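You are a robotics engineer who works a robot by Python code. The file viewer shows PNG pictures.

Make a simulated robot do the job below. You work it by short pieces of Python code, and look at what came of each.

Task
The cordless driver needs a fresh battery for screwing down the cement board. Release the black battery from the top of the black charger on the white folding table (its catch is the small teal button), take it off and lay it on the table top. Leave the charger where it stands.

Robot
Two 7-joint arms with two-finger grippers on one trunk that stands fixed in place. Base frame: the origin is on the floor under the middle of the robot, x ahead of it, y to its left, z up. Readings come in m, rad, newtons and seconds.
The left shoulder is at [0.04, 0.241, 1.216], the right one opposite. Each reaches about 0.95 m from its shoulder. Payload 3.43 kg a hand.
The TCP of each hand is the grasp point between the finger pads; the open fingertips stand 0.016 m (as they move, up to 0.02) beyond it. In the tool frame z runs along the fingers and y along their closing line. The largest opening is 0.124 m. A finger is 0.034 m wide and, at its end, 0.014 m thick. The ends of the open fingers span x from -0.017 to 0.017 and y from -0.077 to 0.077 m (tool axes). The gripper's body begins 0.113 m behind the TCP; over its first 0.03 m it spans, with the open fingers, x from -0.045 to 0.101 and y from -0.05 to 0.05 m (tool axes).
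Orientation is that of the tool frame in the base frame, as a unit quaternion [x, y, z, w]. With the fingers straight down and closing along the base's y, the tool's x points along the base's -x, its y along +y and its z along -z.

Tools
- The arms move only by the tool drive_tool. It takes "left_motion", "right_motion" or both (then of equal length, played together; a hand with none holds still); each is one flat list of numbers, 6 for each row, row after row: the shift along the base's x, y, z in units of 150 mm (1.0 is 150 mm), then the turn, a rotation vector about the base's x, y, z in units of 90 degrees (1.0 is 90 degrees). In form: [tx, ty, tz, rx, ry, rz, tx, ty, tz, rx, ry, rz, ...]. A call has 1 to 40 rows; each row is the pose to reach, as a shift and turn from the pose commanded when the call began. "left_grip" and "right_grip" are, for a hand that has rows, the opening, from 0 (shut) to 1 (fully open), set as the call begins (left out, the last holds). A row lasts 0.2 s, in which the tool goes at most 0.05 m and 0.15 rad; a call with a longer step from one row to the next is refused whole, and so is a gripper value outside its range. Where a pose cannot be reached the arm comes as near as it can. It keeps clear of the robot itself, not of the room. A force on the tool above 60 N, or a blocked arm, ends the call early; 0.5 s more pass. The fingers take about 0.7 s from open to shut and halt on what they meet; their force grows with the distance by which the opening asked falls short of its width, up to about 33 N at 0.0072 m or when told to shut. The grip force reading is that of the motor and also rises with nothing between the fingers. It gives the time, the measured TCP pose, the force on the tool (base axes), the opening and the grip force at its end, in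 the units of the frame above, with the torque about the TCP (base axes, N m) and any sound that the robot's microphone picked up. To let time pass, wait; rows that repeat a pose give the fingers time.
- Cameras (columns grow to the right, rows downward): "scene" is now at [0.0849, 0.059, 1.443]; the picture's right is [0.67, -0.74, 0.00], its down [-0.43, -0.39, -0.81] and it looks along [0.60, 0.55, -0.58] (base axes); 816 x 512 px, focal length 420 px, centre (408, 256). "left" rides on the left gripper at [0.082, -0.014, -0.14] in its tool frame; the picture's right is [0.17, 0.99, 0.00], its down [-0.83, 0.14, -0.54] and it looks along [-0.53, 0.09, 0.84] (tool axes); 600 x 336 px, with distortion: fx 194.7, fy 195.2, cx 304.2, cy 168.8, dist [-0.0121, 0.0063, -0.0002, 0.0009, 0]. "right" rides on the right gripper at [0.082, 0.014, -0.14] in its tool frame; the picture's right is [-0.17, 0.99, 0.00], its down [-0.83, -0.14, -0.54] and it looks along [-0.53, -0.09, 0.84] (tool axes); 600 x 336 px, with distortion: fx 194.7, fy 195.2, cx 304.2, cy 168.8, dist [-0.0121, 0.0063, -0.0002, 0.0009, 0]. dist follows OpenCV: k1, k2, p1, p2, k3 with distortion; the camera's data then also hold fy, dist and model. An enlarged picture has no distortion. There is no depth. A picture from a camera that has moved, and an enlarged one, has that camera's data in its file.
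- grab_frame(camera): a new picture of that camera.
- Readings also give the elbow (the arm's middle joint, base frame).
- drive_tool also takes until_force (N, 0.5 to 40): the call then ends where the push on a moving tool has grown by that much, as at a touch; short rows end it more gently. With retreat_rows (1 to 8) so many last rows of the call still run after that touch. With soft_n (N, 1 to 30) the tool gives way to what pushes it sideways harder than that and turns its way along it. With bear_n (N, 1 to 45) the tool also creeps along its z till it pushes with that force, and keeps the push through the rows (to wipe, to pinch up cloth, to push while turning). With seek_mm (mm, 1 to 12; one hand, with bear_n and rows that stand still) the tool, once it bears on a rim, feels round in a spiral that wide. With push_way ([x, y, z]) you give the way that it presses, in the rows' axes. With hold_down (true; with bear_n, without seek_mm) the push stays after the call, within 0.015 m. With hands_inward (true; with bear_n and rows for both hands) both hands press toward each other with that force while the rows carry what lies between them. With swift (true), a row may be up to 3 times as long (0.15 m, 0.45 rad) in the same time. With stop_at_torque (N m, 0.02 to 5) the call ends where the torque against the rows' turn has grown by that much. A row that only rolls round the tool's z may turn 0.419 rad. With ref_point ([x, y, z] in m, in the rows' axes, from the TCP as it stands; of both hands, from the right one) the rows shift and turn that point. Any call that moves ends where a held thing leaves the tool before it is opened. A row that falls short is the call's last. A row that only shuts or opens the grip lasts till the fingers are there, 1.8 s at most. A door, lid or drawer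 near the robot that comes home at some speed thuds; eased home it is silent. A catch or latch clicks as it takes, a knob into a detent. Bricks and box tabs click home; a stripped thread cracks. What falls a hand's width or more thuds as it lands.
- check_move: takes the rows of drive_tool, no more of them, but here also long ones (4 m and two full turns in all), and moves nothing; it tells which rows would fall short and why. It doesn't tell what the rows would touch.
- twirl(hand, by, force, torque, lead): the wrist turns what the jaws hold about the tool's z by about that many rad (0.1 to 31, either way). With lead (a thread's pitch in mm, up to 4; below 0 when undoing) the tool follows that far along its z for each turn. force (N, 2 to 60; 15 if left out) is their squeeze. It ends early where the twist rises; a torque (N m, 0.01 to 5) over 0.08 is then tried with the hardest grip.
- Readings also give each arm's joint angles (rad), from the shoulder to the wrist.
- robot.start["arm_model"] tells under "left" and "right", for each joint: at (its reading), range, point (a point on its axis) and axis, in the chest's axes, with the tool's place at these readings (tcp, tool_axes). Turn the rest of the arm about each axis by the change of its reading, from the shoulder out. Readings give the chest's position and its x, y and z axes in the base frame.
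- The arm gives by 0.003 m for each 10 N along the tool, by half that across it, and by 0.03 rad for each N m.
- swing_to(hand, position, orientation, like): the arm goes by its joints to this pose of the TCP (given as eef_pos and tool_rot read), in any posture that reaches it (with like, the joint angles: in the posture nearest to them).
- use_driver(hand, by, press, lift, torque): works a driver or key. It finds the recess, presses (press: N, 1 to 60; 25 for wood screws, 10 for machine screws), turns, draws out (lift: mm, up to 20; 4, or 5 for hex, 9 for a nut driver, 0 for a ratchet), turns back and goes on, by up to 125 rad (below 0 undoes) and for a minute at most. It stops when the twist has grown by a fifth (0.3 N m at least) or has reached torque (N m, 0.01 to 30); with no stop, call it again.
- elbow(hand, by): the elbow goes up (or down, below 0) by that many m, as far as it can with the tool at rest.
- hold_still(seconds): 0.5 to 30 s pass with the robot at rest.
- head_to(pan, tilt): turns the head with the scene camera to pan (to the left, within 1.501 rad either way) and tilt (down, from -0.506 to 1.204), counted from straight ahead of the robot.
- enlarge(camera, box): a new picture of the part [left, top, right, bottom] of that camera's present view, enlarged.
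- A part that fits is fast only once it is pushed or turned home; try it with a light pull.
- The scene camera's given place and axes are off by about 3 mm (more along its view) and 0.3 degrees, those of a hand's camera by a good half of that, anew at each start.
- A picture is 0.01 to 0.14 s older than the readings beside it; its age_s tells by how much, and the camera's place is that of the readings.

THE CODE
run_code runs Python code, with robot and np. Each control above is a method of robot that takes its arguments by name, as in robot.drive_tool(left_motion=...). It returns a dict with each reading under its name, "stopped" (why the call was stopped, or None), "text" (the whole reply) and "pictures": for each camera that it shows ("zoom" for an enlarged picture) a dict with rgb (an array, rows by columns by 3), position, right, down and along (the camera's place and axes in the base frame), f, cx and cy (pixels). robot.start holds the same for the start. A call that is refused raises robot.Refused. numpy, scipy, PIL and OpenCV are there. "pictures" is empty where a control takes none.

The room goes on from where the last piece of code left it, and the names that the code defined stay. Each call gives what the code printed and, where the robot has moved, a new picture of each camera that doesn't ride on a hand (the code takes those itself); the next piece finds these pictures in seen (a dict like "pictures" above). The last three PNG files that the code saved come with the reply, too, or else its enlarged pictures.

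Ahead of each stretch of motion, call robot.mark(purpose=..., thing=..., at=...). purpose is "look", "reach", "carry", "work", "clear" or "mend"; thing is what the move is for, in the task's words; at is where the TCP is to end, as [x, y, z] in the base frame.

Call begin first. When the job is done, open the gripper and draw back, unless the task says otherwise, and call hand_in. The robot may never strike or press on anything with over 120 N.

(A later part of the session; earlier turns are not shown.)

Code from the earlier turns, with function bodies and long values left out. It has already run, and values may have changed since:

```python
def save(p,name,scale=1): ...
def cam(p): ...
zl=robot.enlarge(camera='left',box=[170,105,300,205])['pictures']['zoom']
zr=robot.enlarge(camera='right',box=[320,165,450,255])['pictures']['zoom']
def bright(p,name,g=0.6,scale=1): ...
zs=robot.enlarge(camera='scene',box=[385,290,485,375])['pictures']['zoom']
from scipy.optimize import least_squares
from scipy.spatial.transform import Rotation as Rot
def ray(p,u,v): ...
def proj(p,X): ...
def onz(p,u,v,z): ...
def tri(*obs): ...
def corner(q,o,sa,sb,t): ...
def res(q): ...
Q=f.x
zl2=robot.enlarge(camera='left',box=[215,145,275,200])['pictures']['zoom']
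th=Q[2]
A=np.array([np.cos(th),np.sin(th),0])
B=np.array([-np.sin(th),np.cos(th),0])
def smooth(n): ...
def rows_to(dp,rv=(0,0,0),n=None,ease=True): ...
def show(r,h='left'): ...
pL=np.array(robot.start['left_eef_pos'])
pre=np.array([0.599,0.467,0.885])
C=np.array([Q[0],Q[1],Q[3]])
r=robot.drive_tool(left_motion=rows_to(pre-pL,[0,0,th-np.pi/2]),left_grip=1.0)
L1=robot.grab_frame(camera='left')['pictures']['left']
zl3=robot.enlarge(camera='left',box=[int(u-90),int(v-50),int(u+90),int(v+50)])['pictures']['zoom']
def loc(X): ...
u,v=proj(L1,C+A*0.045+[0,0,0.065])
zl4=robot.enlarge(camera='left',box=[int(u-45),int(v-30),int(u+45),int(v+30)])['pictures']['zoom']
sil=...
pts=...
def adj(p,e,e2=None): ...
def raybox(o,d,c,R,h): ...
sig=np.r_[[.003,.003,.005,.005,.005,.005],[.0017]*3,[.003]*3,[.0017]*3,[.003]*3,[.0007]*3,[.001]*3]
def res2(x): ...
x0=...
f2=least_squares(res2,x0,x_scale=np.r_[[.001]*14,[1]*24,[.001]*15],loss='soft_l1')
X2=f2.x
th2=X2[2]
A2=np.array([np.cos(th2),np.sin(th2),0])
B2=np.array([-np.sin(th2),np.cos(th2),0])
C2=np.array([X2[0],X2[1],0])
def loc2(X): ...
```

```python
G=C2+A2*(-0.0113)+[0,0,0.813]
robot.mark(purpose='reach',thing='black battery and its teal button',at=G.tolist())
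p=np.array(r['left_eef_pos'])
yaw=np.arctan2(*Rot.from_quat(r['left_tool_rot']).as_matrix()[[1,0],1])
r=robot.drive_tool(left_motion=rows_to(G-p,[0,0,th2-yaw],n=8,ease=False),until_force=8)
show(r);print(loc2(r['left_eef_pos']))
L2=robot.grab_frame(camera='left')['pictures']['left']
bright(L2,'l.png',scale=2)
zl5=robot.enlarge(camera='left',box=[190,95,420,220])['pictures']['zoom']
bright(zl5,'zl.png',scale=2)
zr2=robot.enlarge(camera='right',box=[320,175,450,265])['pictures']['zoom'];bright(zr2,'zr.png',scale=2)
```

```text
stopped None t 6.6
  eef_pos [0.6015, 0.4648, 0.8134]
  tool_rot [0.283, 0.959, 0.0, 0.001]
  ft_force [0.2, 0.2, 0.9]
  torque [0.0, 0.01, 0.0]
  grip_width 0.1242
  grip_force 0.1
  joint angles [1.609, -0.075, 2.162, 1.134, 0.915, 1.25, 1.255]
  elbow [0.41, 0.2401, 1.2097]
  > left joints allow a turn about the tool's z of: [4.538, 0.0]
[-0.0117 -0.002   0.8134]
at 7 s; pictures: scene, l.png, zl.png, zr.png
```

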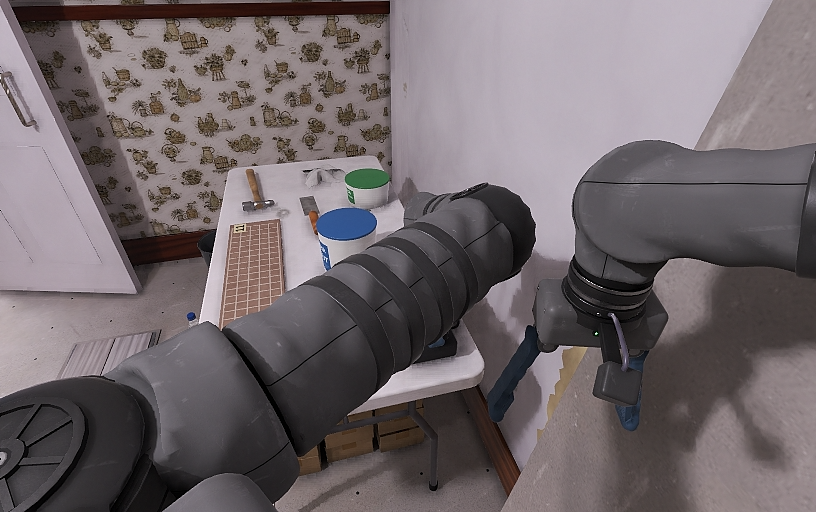

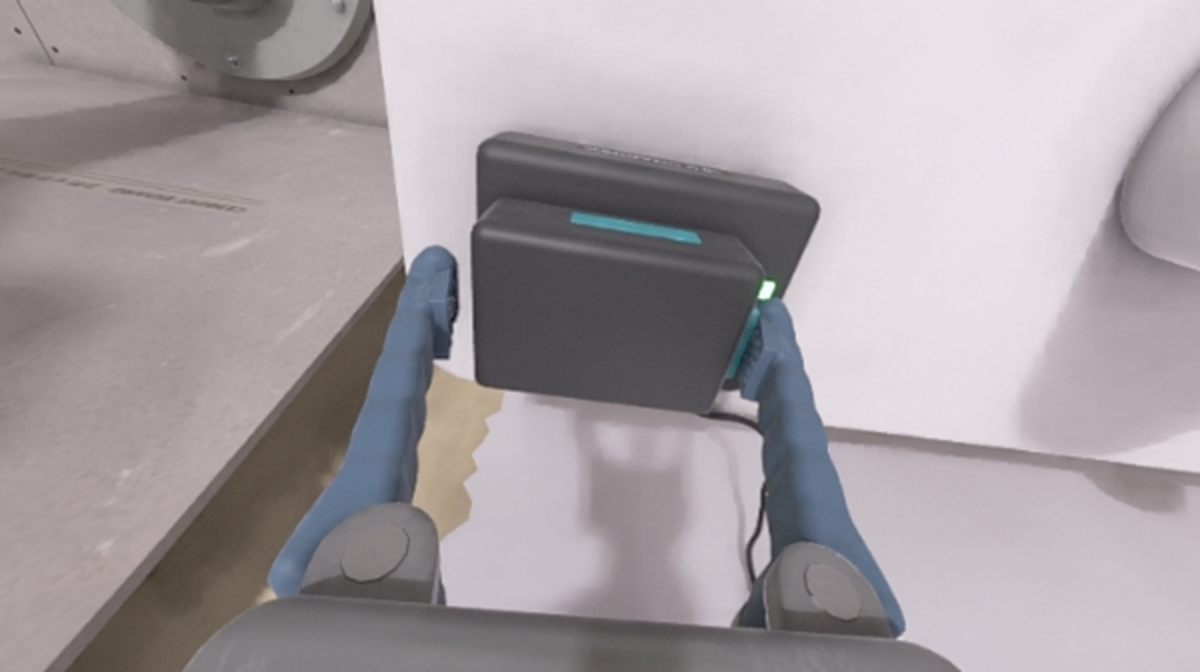

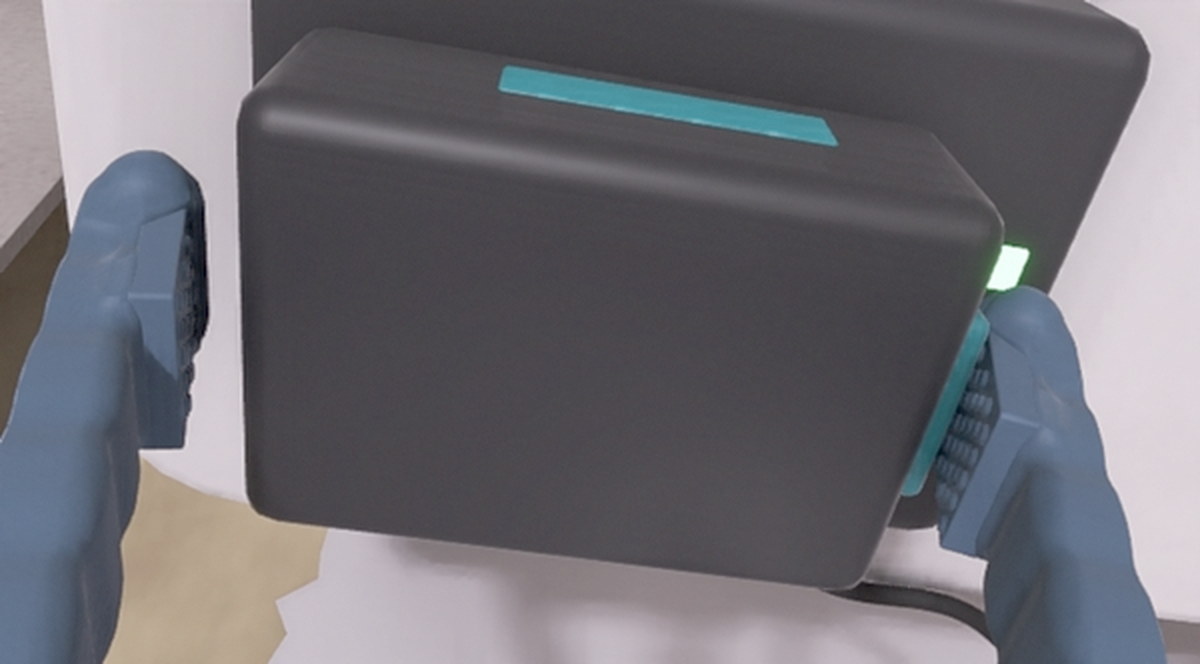

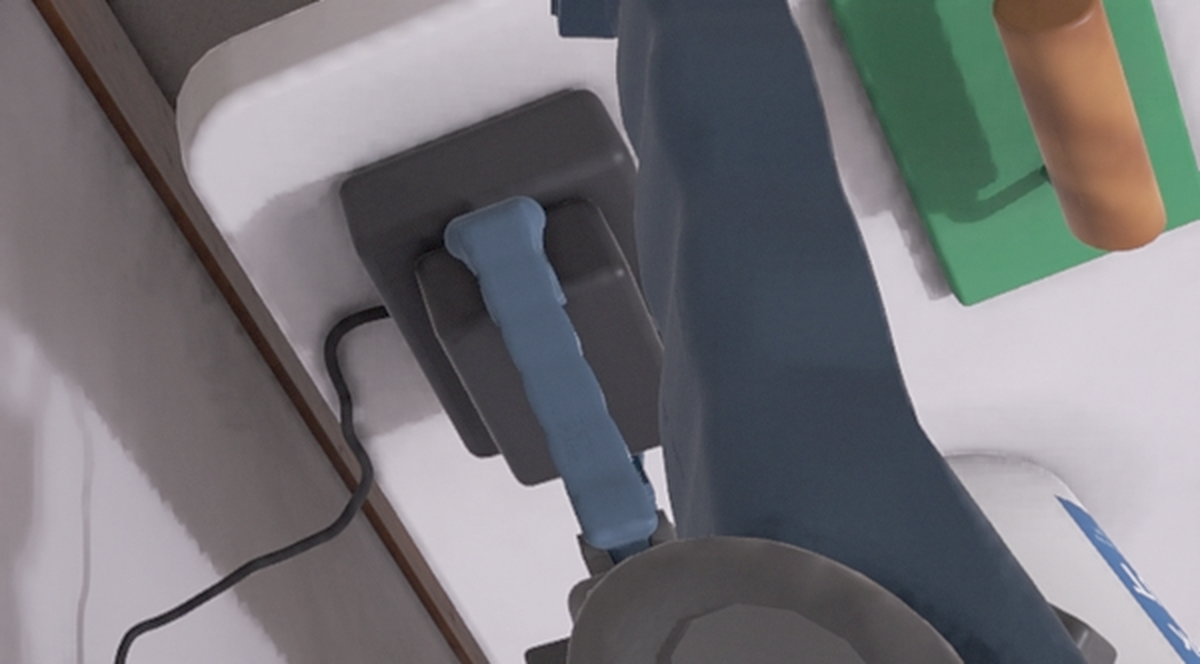

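```python
robot.mark(purpose='work',thing='teal button (catch of the battery)',at=r['left_eef_pos'])
r=robot.drive_tool(left_motion=[0]*18,left_grip=0.0)
show(r);print(loc2(r['left_eef_pos']))
zl6=robot.enlarge(camera='left',box=[190,95,420,220])['pictures']['zoom']
bright(zl6,'zl.png',scale=2)
zr3=robot.enlarge(camera='right',box=[320,175,450,265])['pictures']['zoom'];bright(zr3,'zr.png',scale=2)
```

```text
stopped None t 7.9
  eef_pos [0.6014, 0.4648, 0.8147]
  tool_rot [0.28, 0.96, 0.003, 0.001]
  ft_force [-0.5, 0.5, 4.4]
  torque [0.18, 0.42, 0.06]
  grip_width 0.1118
  grip_force 32.1
  joint angles [1.609, -0.079, 2.157, 1.136, 0.918, 1.246, 1.264]
  elbow [0.4072, 0.2395, 1.213]
  > left joints allow a turn about the tool's z of: [4.538, 0.0]
  > heard: click
[-0.0118 -0.0019  0.8147]
at 8 s; pictures: scene, zl.png, zr.png
```

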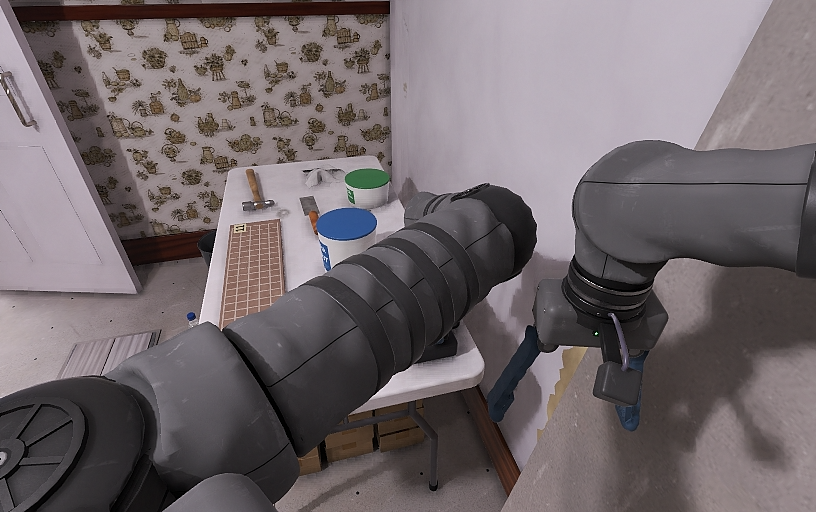

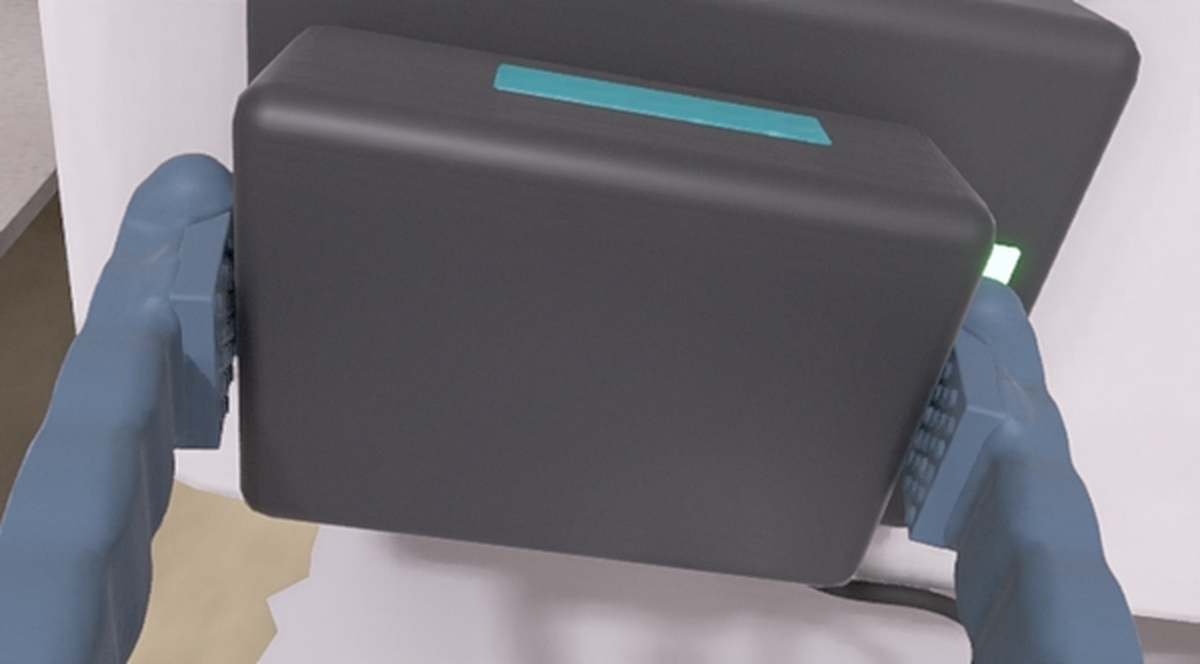

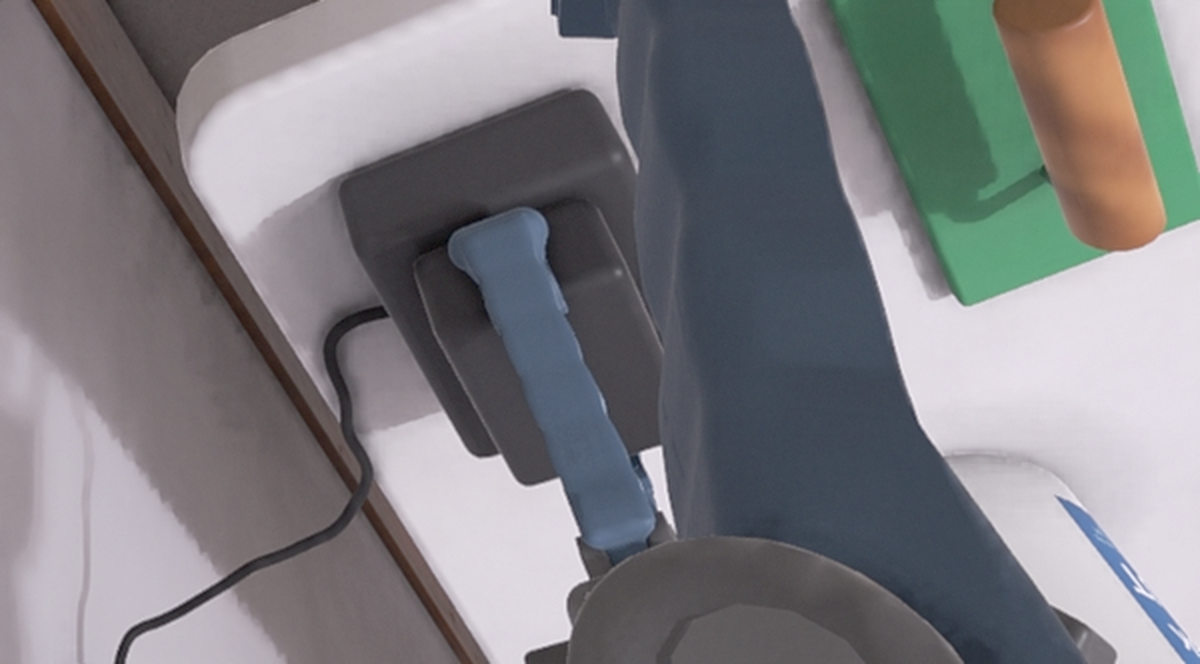

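```python
p=np.array(r['left_eef_pos'])
robot.mark(purpose='work',thing='black battery (take it off the charger)',at=(p+[0,0,0.012]).tolist())
r=robot.drive_tool(left_motion=rows_to([0,0,0.013],n=4,ease=False),until_force=16)
show(r);print(loc2(r['left_eef_pos']))
zl7=robot.enlarge(camera='left',box=[190,95,420,220])['pictures']['zoom']
bright(zl7,'zl.png',scale=2)
zr4=robot.enlarge(camera='right',box=[320,175,450,265])['pictures']['zoom'];bright(zr4,'zr.png',scale=2)
zs2=robot.enlarge(camera='scene',box=[385,290,485,375])['pictures']['zoom'];bright(zs2,'zs.png',scale=1.5)
```

```text
stopped None t 9.4
  eef_pos [0.6018, 0.4651, 0.8276]
  tool_rot [0.281, 0.96, -0.003, -0.001]
  ft_force [-0.1, -0.1, -9.5]
  torque [-0.07, 0.02, 0.02]
  grip_width 0.1118
  grip_force 32.5
  joint angles [1.628, -0.08, 2.149, 1.141, 0.894, 1.279, 1.253]
  elbow [0.4045, 0.2368, 1.2174]
  > left joints allow a turn about the tool's z of: [4.538, 0.0]
[-0.0113 -0.0021  0.8276]
at 9 s; pictures: scene, zl.png, zr.png, zs.png
```

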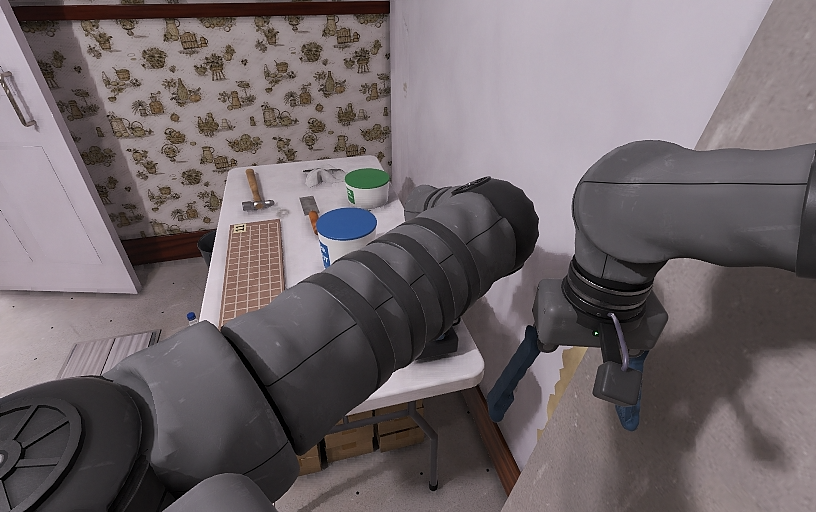

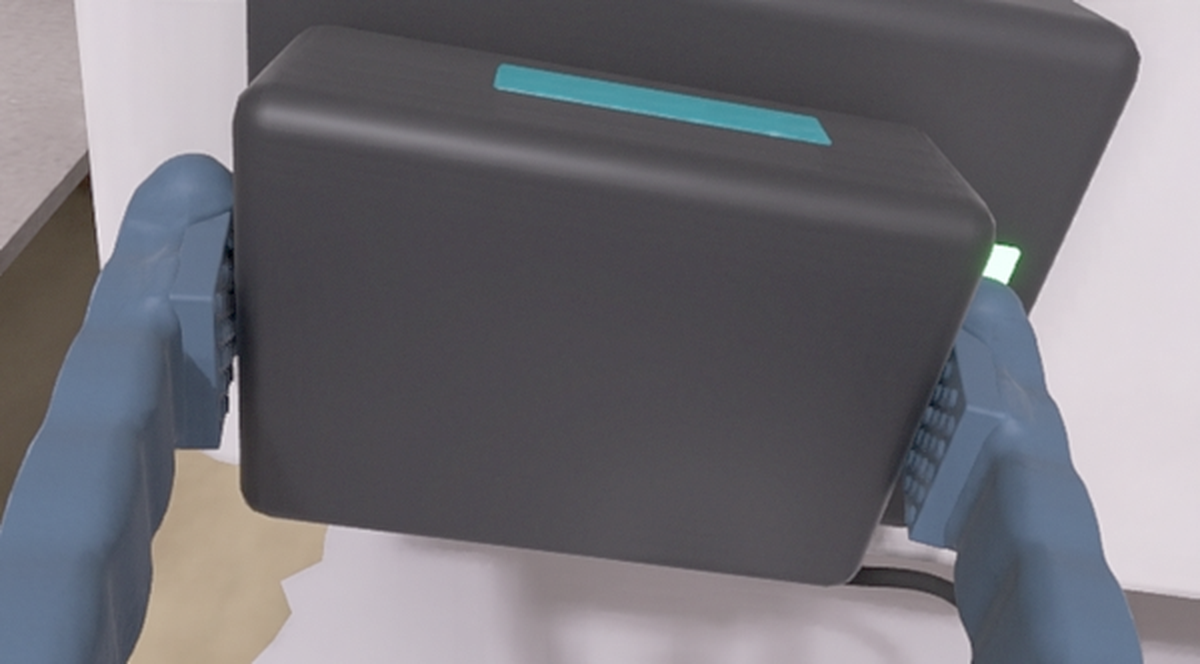

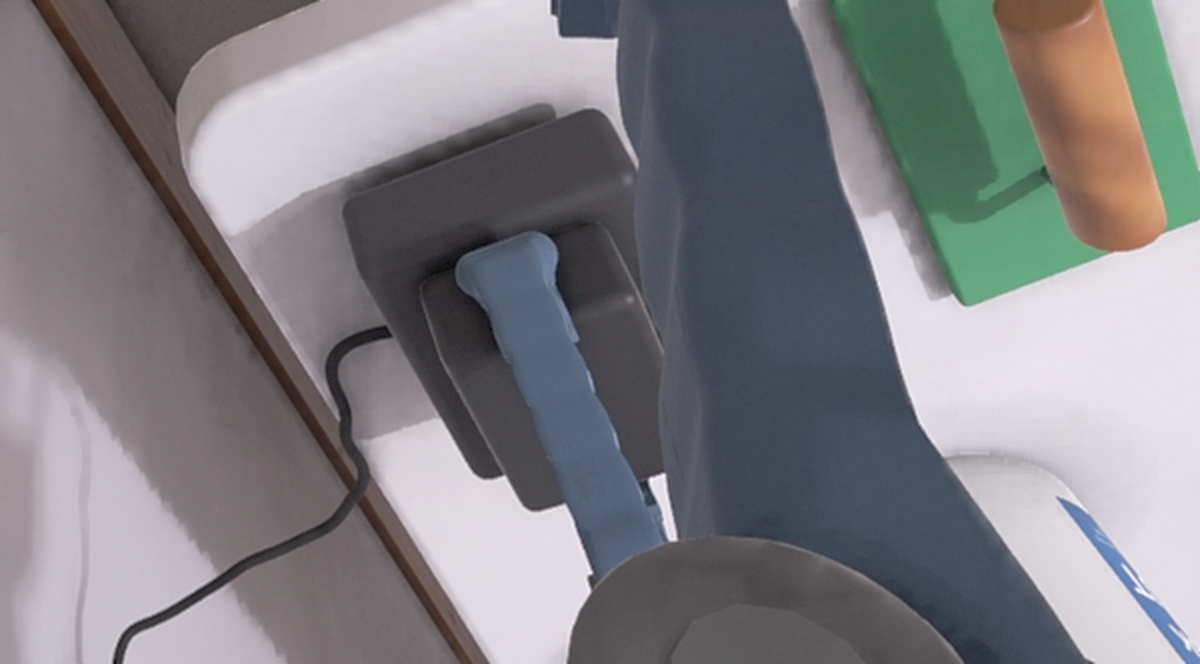

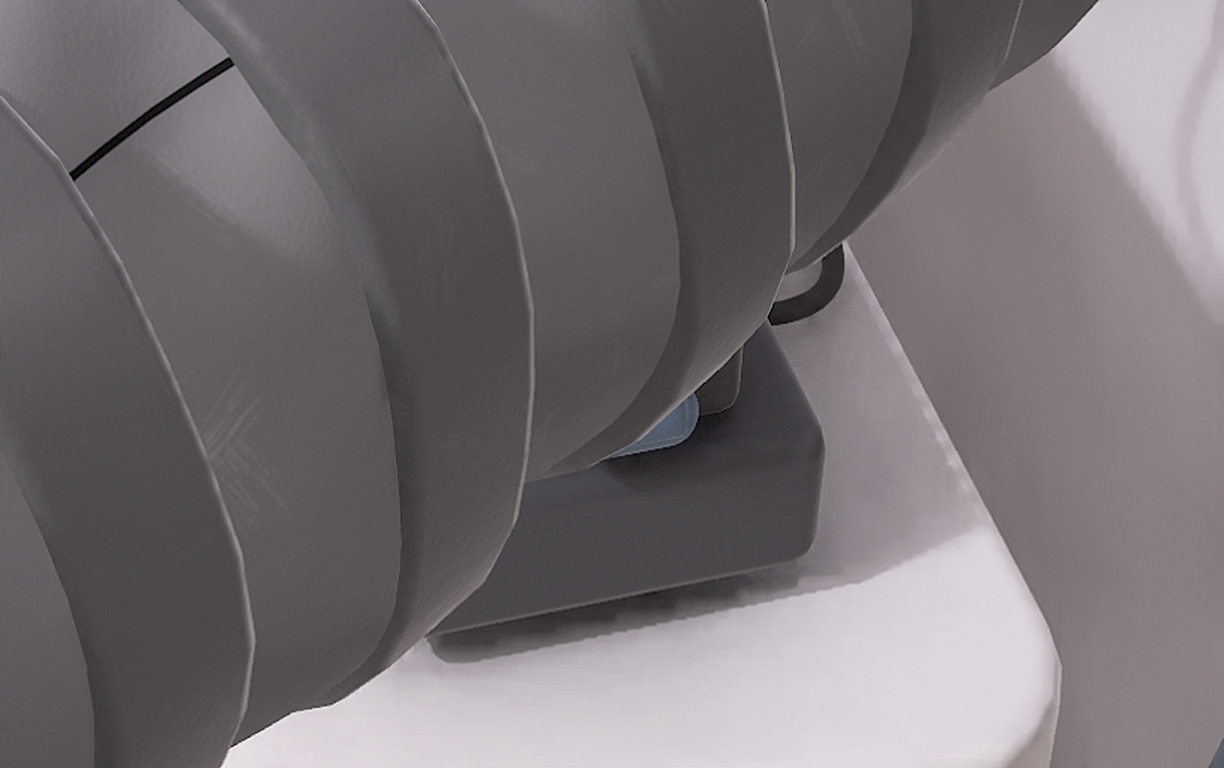

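```python
robot.mark(purpose='mend',thing='black charger (set it back on the table)',at=p.tolist())
r=robot.drive_tool(left_motion=rows_to([0,0,-0.013],n=4,ease=False),until_force=20)
show(r);print(loc2(r['left_eef_pos']))
p=np.array(r['left_eef_pos'])
robot.mark(purpose='work',thing='black battery (slide it off the charger)',at=(p+A2*0.012).tolist())
r=robot.drive_tool(left_motion=rows_to(A2*0.012,n=4,ease=False),until_force=15)
show(r);print(loc2(r['left_eef_pos']))
zl7=robot.enlarge(camera='left',box=[190,95,420,220])['pictures']['zoom']
bright(zl7,'zl.png',scale=2)
zr4=robot.enlarge(camera='right',box=[320,175,450,265])['pictures']['zoom'];bright(zr4,'zr.png',scale=2)
zs2=robot.enlarge(camera='scene',box=[385,290,485,375])['pictures']['zoom'];bright(zs2,'zs.png',scale=1.5)
```

```text
stopped None t 10.8
  eef_pos [0.6013, 0.4643, 0.8139]
  tool_rot [0.279, 0.96, 0.003, 0.001]
  ft_force [-1.0, -0.5, -7.4]
  torque [0.06, 0.02, 0.05]
  grip_width 0.1118
  grip_force 32.8
  joint angles [1.607, -0.084, 2.15, 1.141, 0.925, 1.25, 1.258]
  elbow [0.4089, 0.2376, 1.2117]
  > left joints allow a turn about the tool's z of: [4.538, -0.175]
[-0.0122 -0.0021  0.8139]
stopped None t 12.2
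  eef_pos [0.6076, 0.475, 0.8151]
  tool_rot [0.28, 0.96, 0.004, 0.001]
  ft_force [0.5, -0.8, -6.5]
  torque [0.15, -0.04, -0.06]
  grip_width 0.1118
  grip_force 32.6
  joint angles [1.59, -0.051, 2.138, 1.079, 0.908, 1.274, 1.272]
  elbow [0.4049, 0.2472, 1.2033]
  > left joints allow a turn about the tool's z of: [4.538, -1.745]
[ 2.000e-04 -1.600e-03  8.151e-01]
at 12 s; pictures: scene, zl.png, zr.png, zs.png
```

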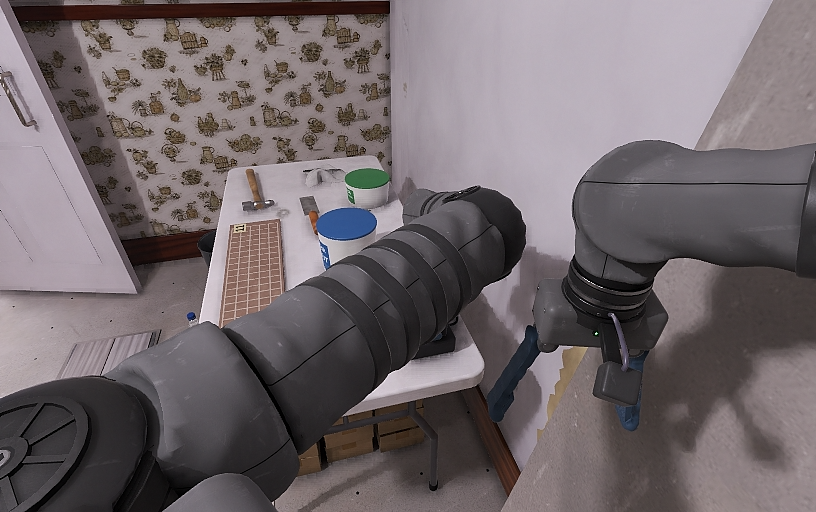

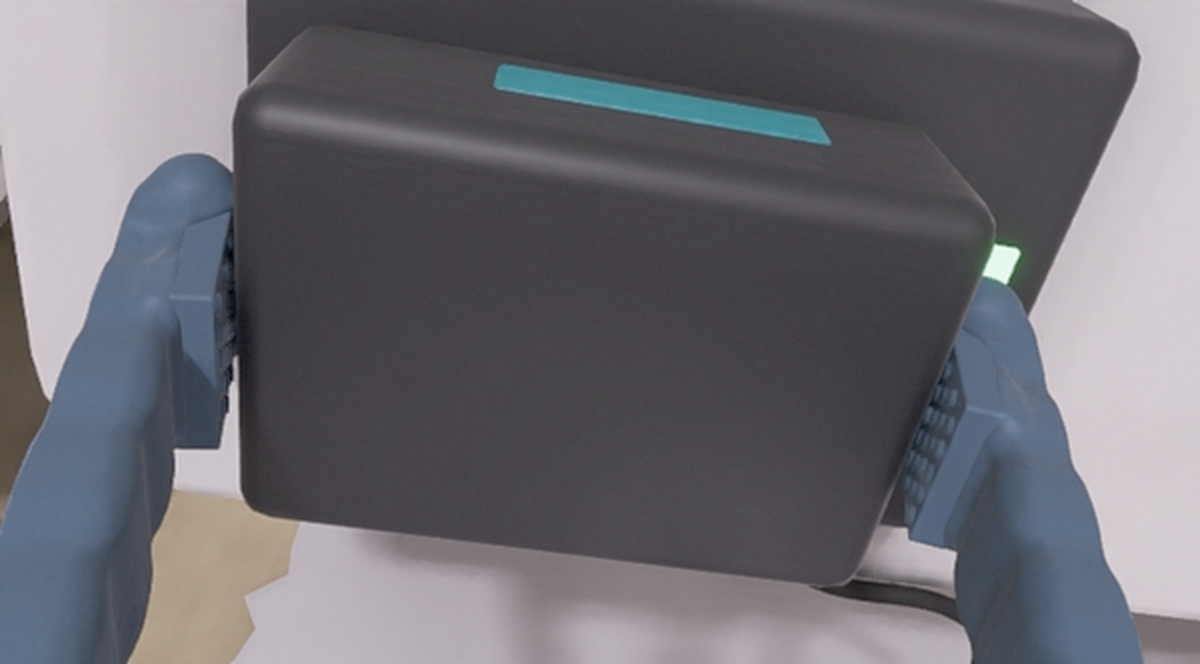

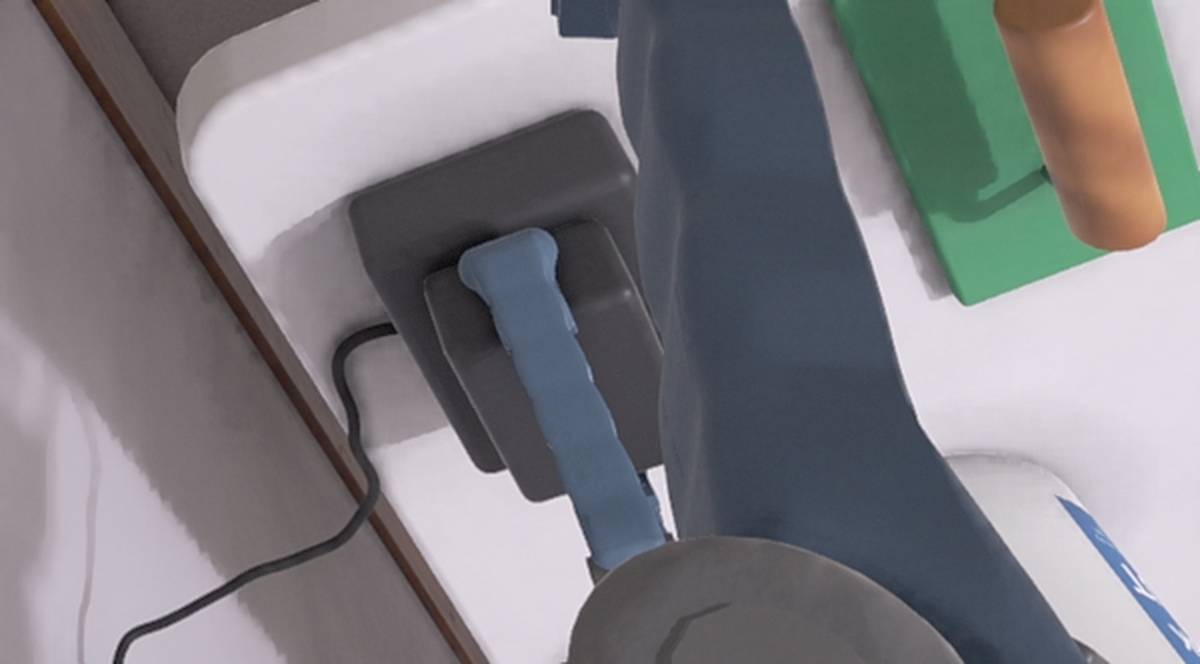

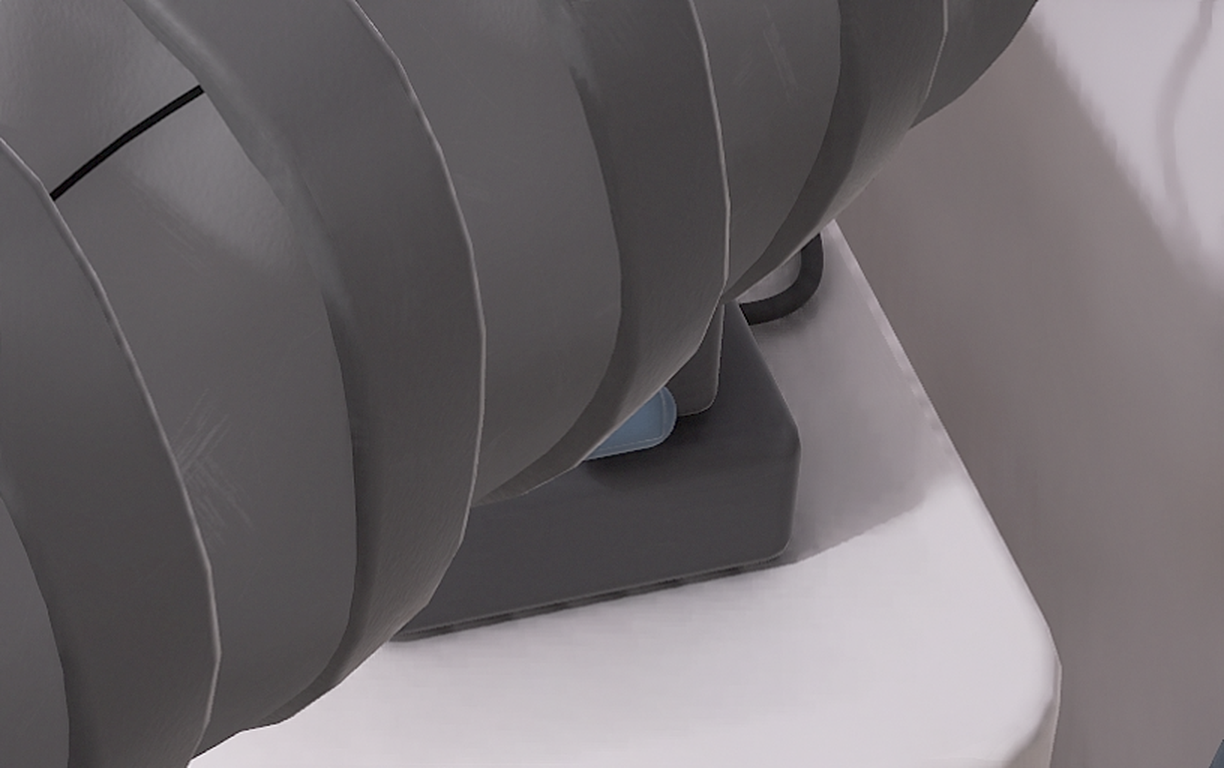

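```python
p=np.array(r['left_eef_pos'])
robot.mark(purpose='work',thing='black battery (press down and slide it along the charger)',at=(p-A2*0.014).tolist())
r=robot.drive_tool(left_motion=[0]*18+rows_to(-A2*0.014,n=5,ease=False),bear_n=22)
show(r);print(loc2(r['left_eef_pos']),np.array(r['left_ft_force'])@A2)
def looks():
    global zl7,zr4,zs2
    zl7=robot.enlarge(camera='left',box=[160,55,460,225])['pictures']['zoom']
    bright(zl7,'zl.png',scale=2)
    zr4=robot.enlarge(camera='right',box=[320,175,450,265])['pictures']['zoom'];bright(zr4,'zr.png',scale=2)
    zs2=robot.enlarge(camera='scene',box=[385,290,485,375])['pictures']['zoom'];bright(zs2,'zs.png',scale=1.5)
looks()
```

```text
stopped None t 14.4
  eef_pos [0.6015, 0.4664, 0.8139]
  tool_rot [0.281, 0.96, 0.003, 0.002]
  ft_force [1.8, 3.6, 9.5]
  torque [-0.09, -0.12, -0.05]
  grip_width 0.1118
  grip_force 33.1
  joint angles [1.599, -0.08, 2.142, 1.129, 0.927, 1.258, 1.257]
  elbow [0.4066, 0.2381, 1.2106]
  > left joints allow a turn about the tool's z of: [4.538, 0.0]
[-0.0104 -0.0011  0.8139] 4.001995933334857
at 14 s; pictures: scene, zl.png, zr.png, zs.png
```

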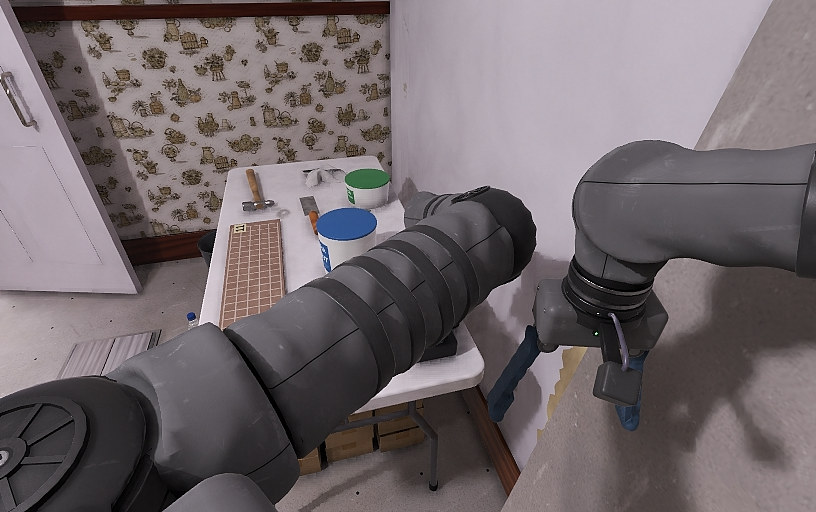

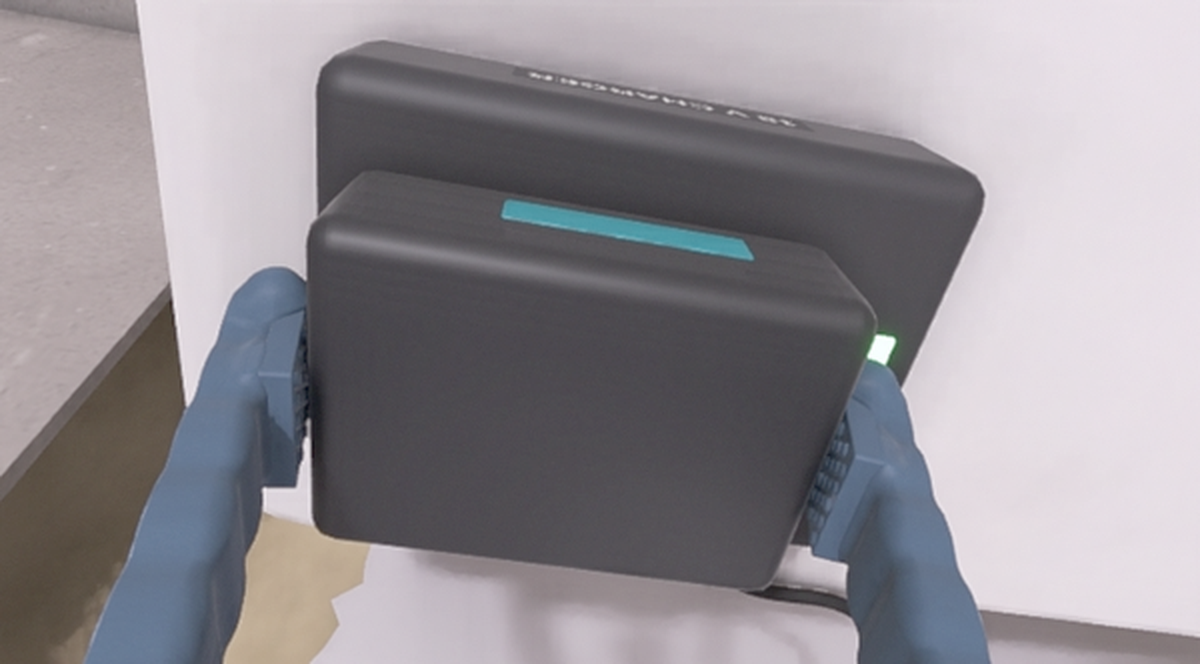

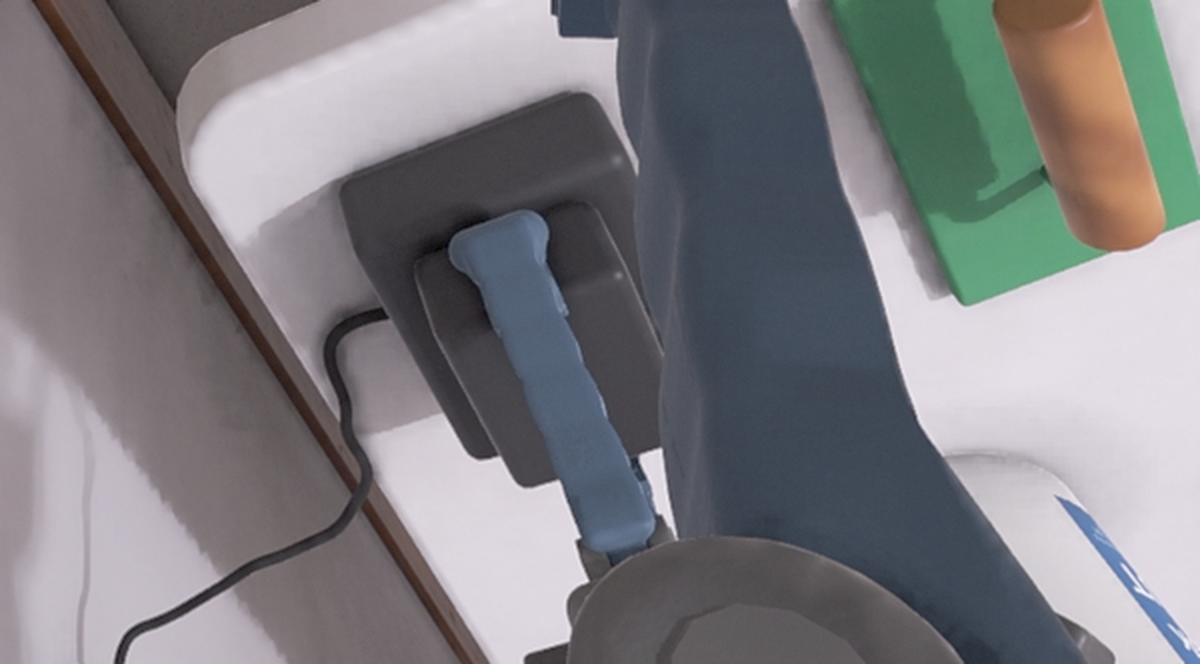

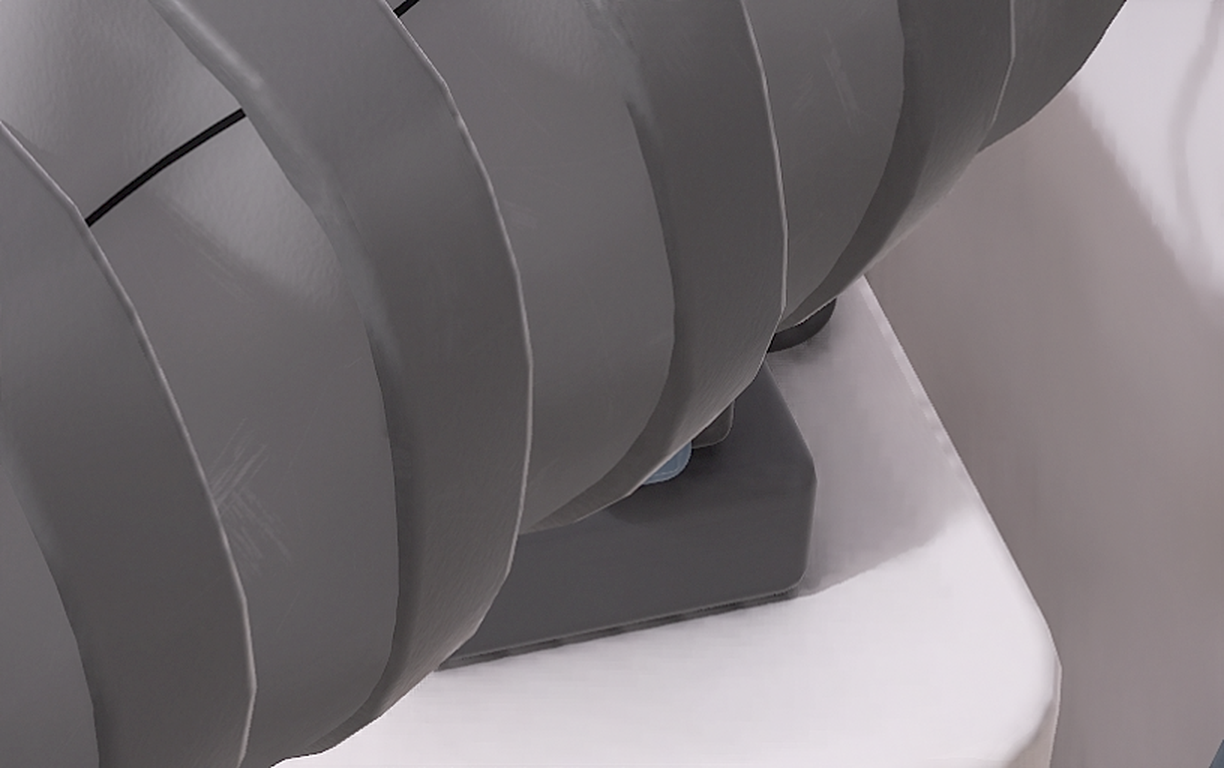

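```python
p=np.array(r['left_eef_pos'])
robot.mark(purpose='work',thing='black battery (press down and slide it toward the button end)',at=(p+A2*0.016).tolist())
r=robot.drive_tool(left_motion=[0]*12+rows_to(A2*0.016,n=5,ease=False),bear_n=28)
show(r);print(loc2(r['left_eef_pos']),np.array(r['left_ft_force'])@A2)
looks()
```

```text
stopped None t 16.3
  eef_pos [0.6089, 0.4763, 0.8146]
  tool_rot [0.281, 0.96, 0.004, 0.002]
  ft_force [-3.4, -5.9, 17.7]
  torque [0.06, -0.03, -0.09]
  grip_width 0.1118
  grip_force 32.2
  joint angles [1.58, -0.045, 2.128, 1.059, 0.913, 1.285, 1.274]
  elbow [0.4073, 0.2487, 1.2016]
  > left joints allow a turn about the tool's z of: [4.538, -1.745]
[ 0.002  -0.002   0.8146] -6.801825014064296
at 16 s; pictures: scene, zl.png, zr.png, zs.png
```

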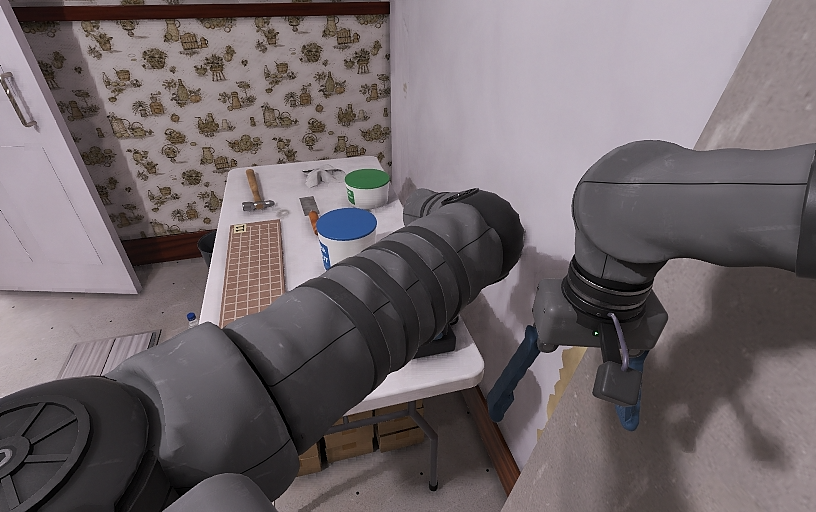

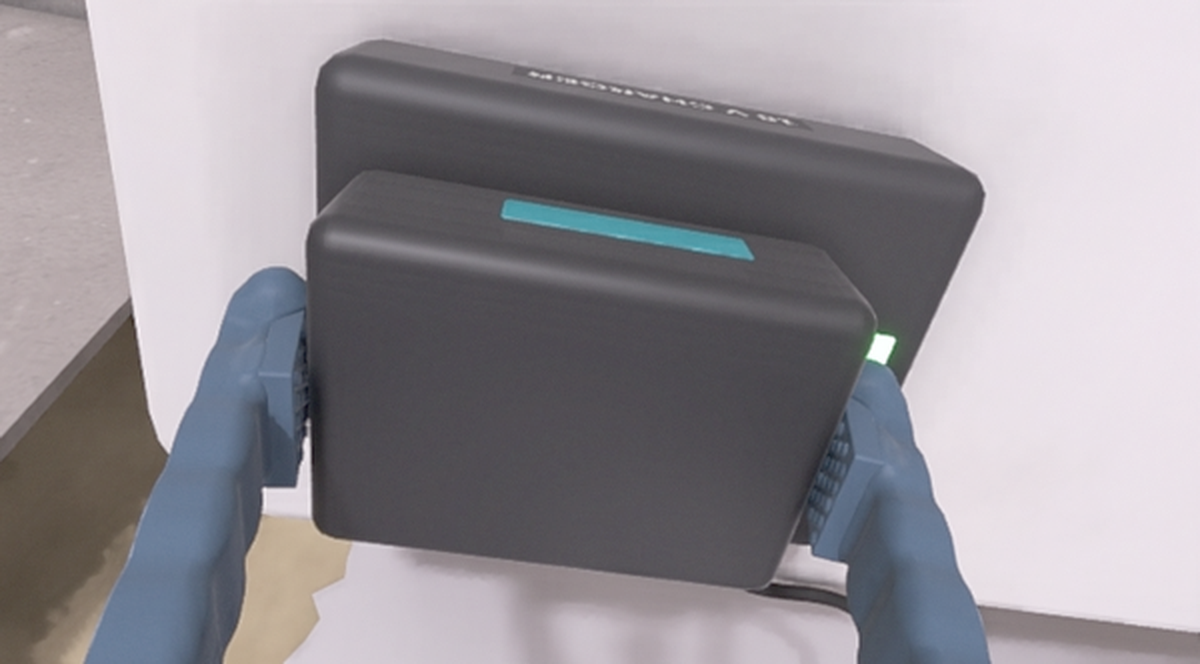

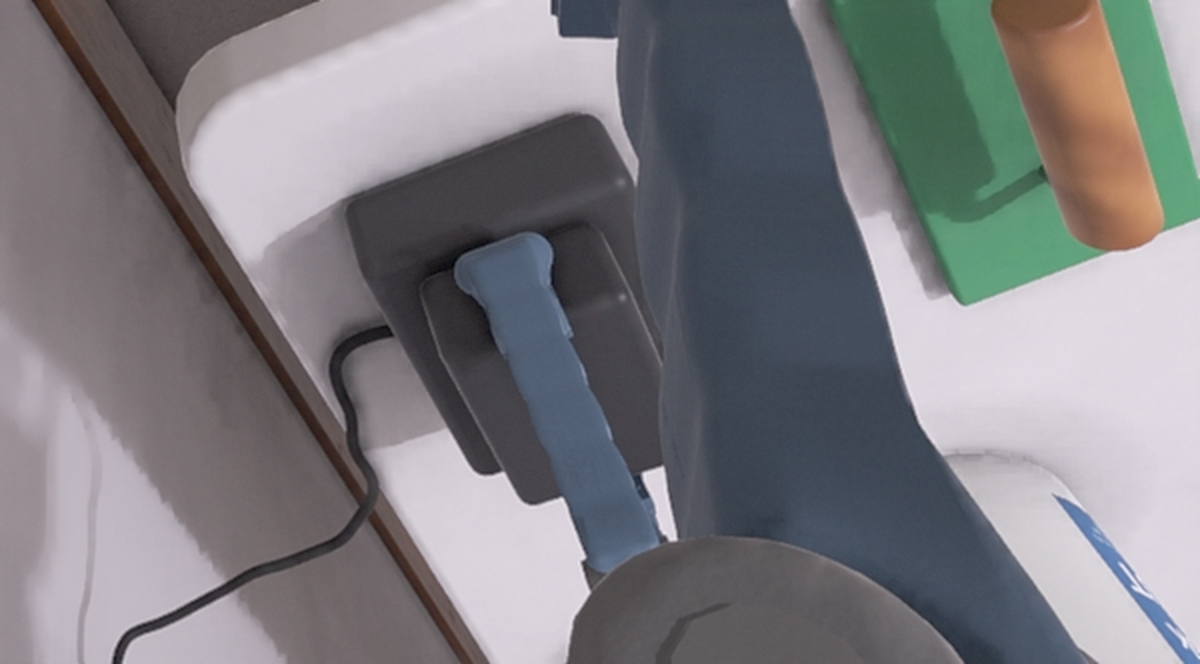

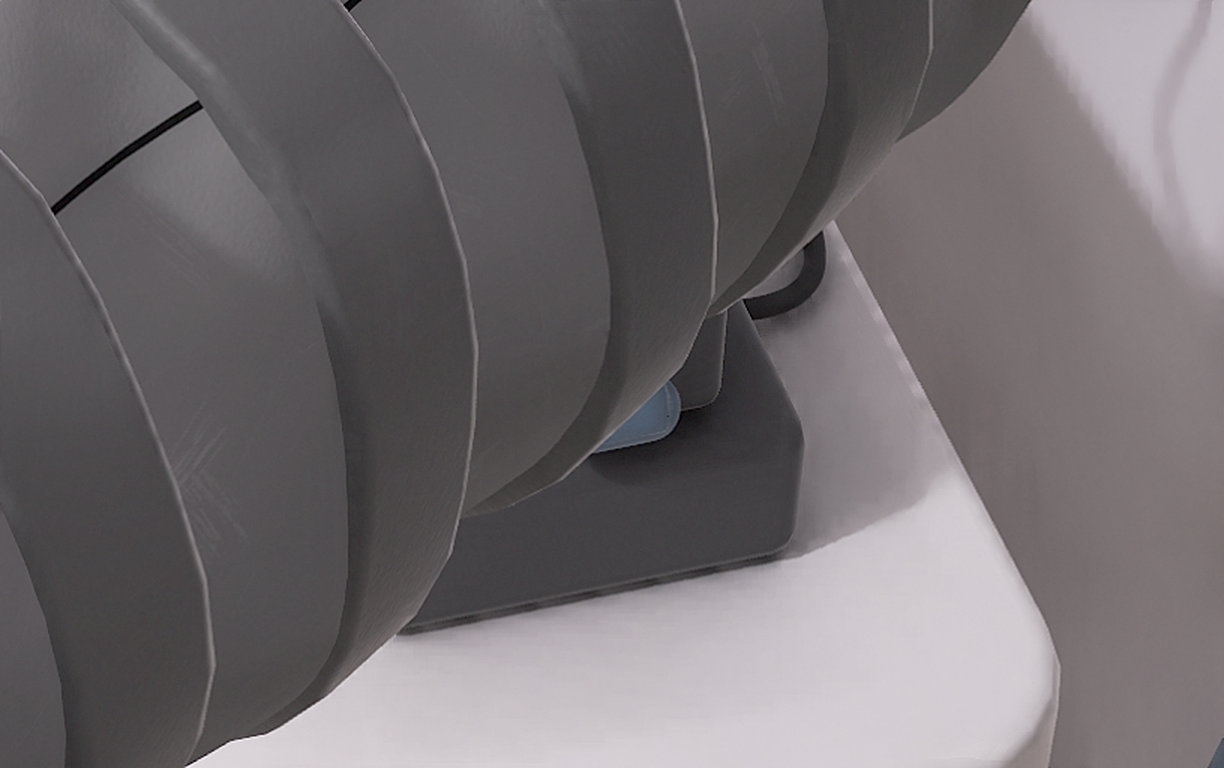

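```python
zb=robot.enlarge(camera='left',box=[330,140,420,205])['pictures']['zoom'];bright(zb,'a.png',g=0.5,scale=2);print(cam(zb))
zn=robot.enlarge(camera='left',box=[185,115,275,190])['pictures']['zoom'];bright(zn,'b.png',g=0.5,scale=2);print(cam(zn))
zg=robot.enlarge(camera='scene',box=[470,300,680,440])['pictures']['zoom'];bright(zg,'c.png',scale=1.5)
print(r['text'])
```

```text
{'position': [0.5328, 0.5067, 0.9548], 'right': [0.3924, 0.9197, 0.0085], 'down': [0.7699, -0.3334, 0.544], 'along': [0.5032, -0.2069, -0.839], 'f': 994.9, 'cx': -62.7, 'cy': 146.9, 'age_s': 0.03, 'rgb': (332, 600, 3)}
{'position': [0.5328, 0.5067, 0.9548], 'right': [0.3924, 0.9197, 0.0085], 'down': [0.7699, -0.3334, 0.544], 'along': [0.5032, -0.2069, -0.839], 'f': 859.1, 'cx': 628.9, 'cy': 238.0, 'age_s': 0.03, 'rgb': (332, 600, 3)}
time_s: 16.3
left_eef_pos: [0.6089, 0.4763, 0.8146]
left_tool_rot: [0.281, 0.96, 0.004, 0.002]
left_ft_force: [-3.4, -5.9, 17.7]
left_torque: [0.06, -0.03, -0.09]
left_grip_width: 0.1118
left_grip_force: 32.2
left_joint angles: [1.58, -0.045, 2.128, 1.059, 0.913, 1.285, 1.274]
left_elbow: [0.4073, 0.2487, 1.2016]
right_eef_pos: [0.398, 0.1143, 1.0504]
right_tool_rot: [-0.327, 0.945, 0.001, 0.001]
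right_ft_force: [0.7, 1.2, 0.4]
right_torque: [0.0, 0.02, 0.01]
right_grip_width: 0.1241
right_grip_force: 0.0
right_joint angles: [2.082, -0.019, -1.868, 1.686, 2.501, -1.48, 1.306]
right_elbow: [0.3612, -0.2039, 1.3863]
left joints allow a turn about the tool's z of: [4.538, -1.745]
chest position: [-0.002, -0.0, 1.2161]
chest axes: [[1.0, -0.0001, 0.0008], [0.0001, 1.0, 0.0006], [-0.0008, -0.0006, 1.0]]
head pan, tilt: [0.738, 0.623]
at 16 s; pictures: a.png, b.png, c.png
```

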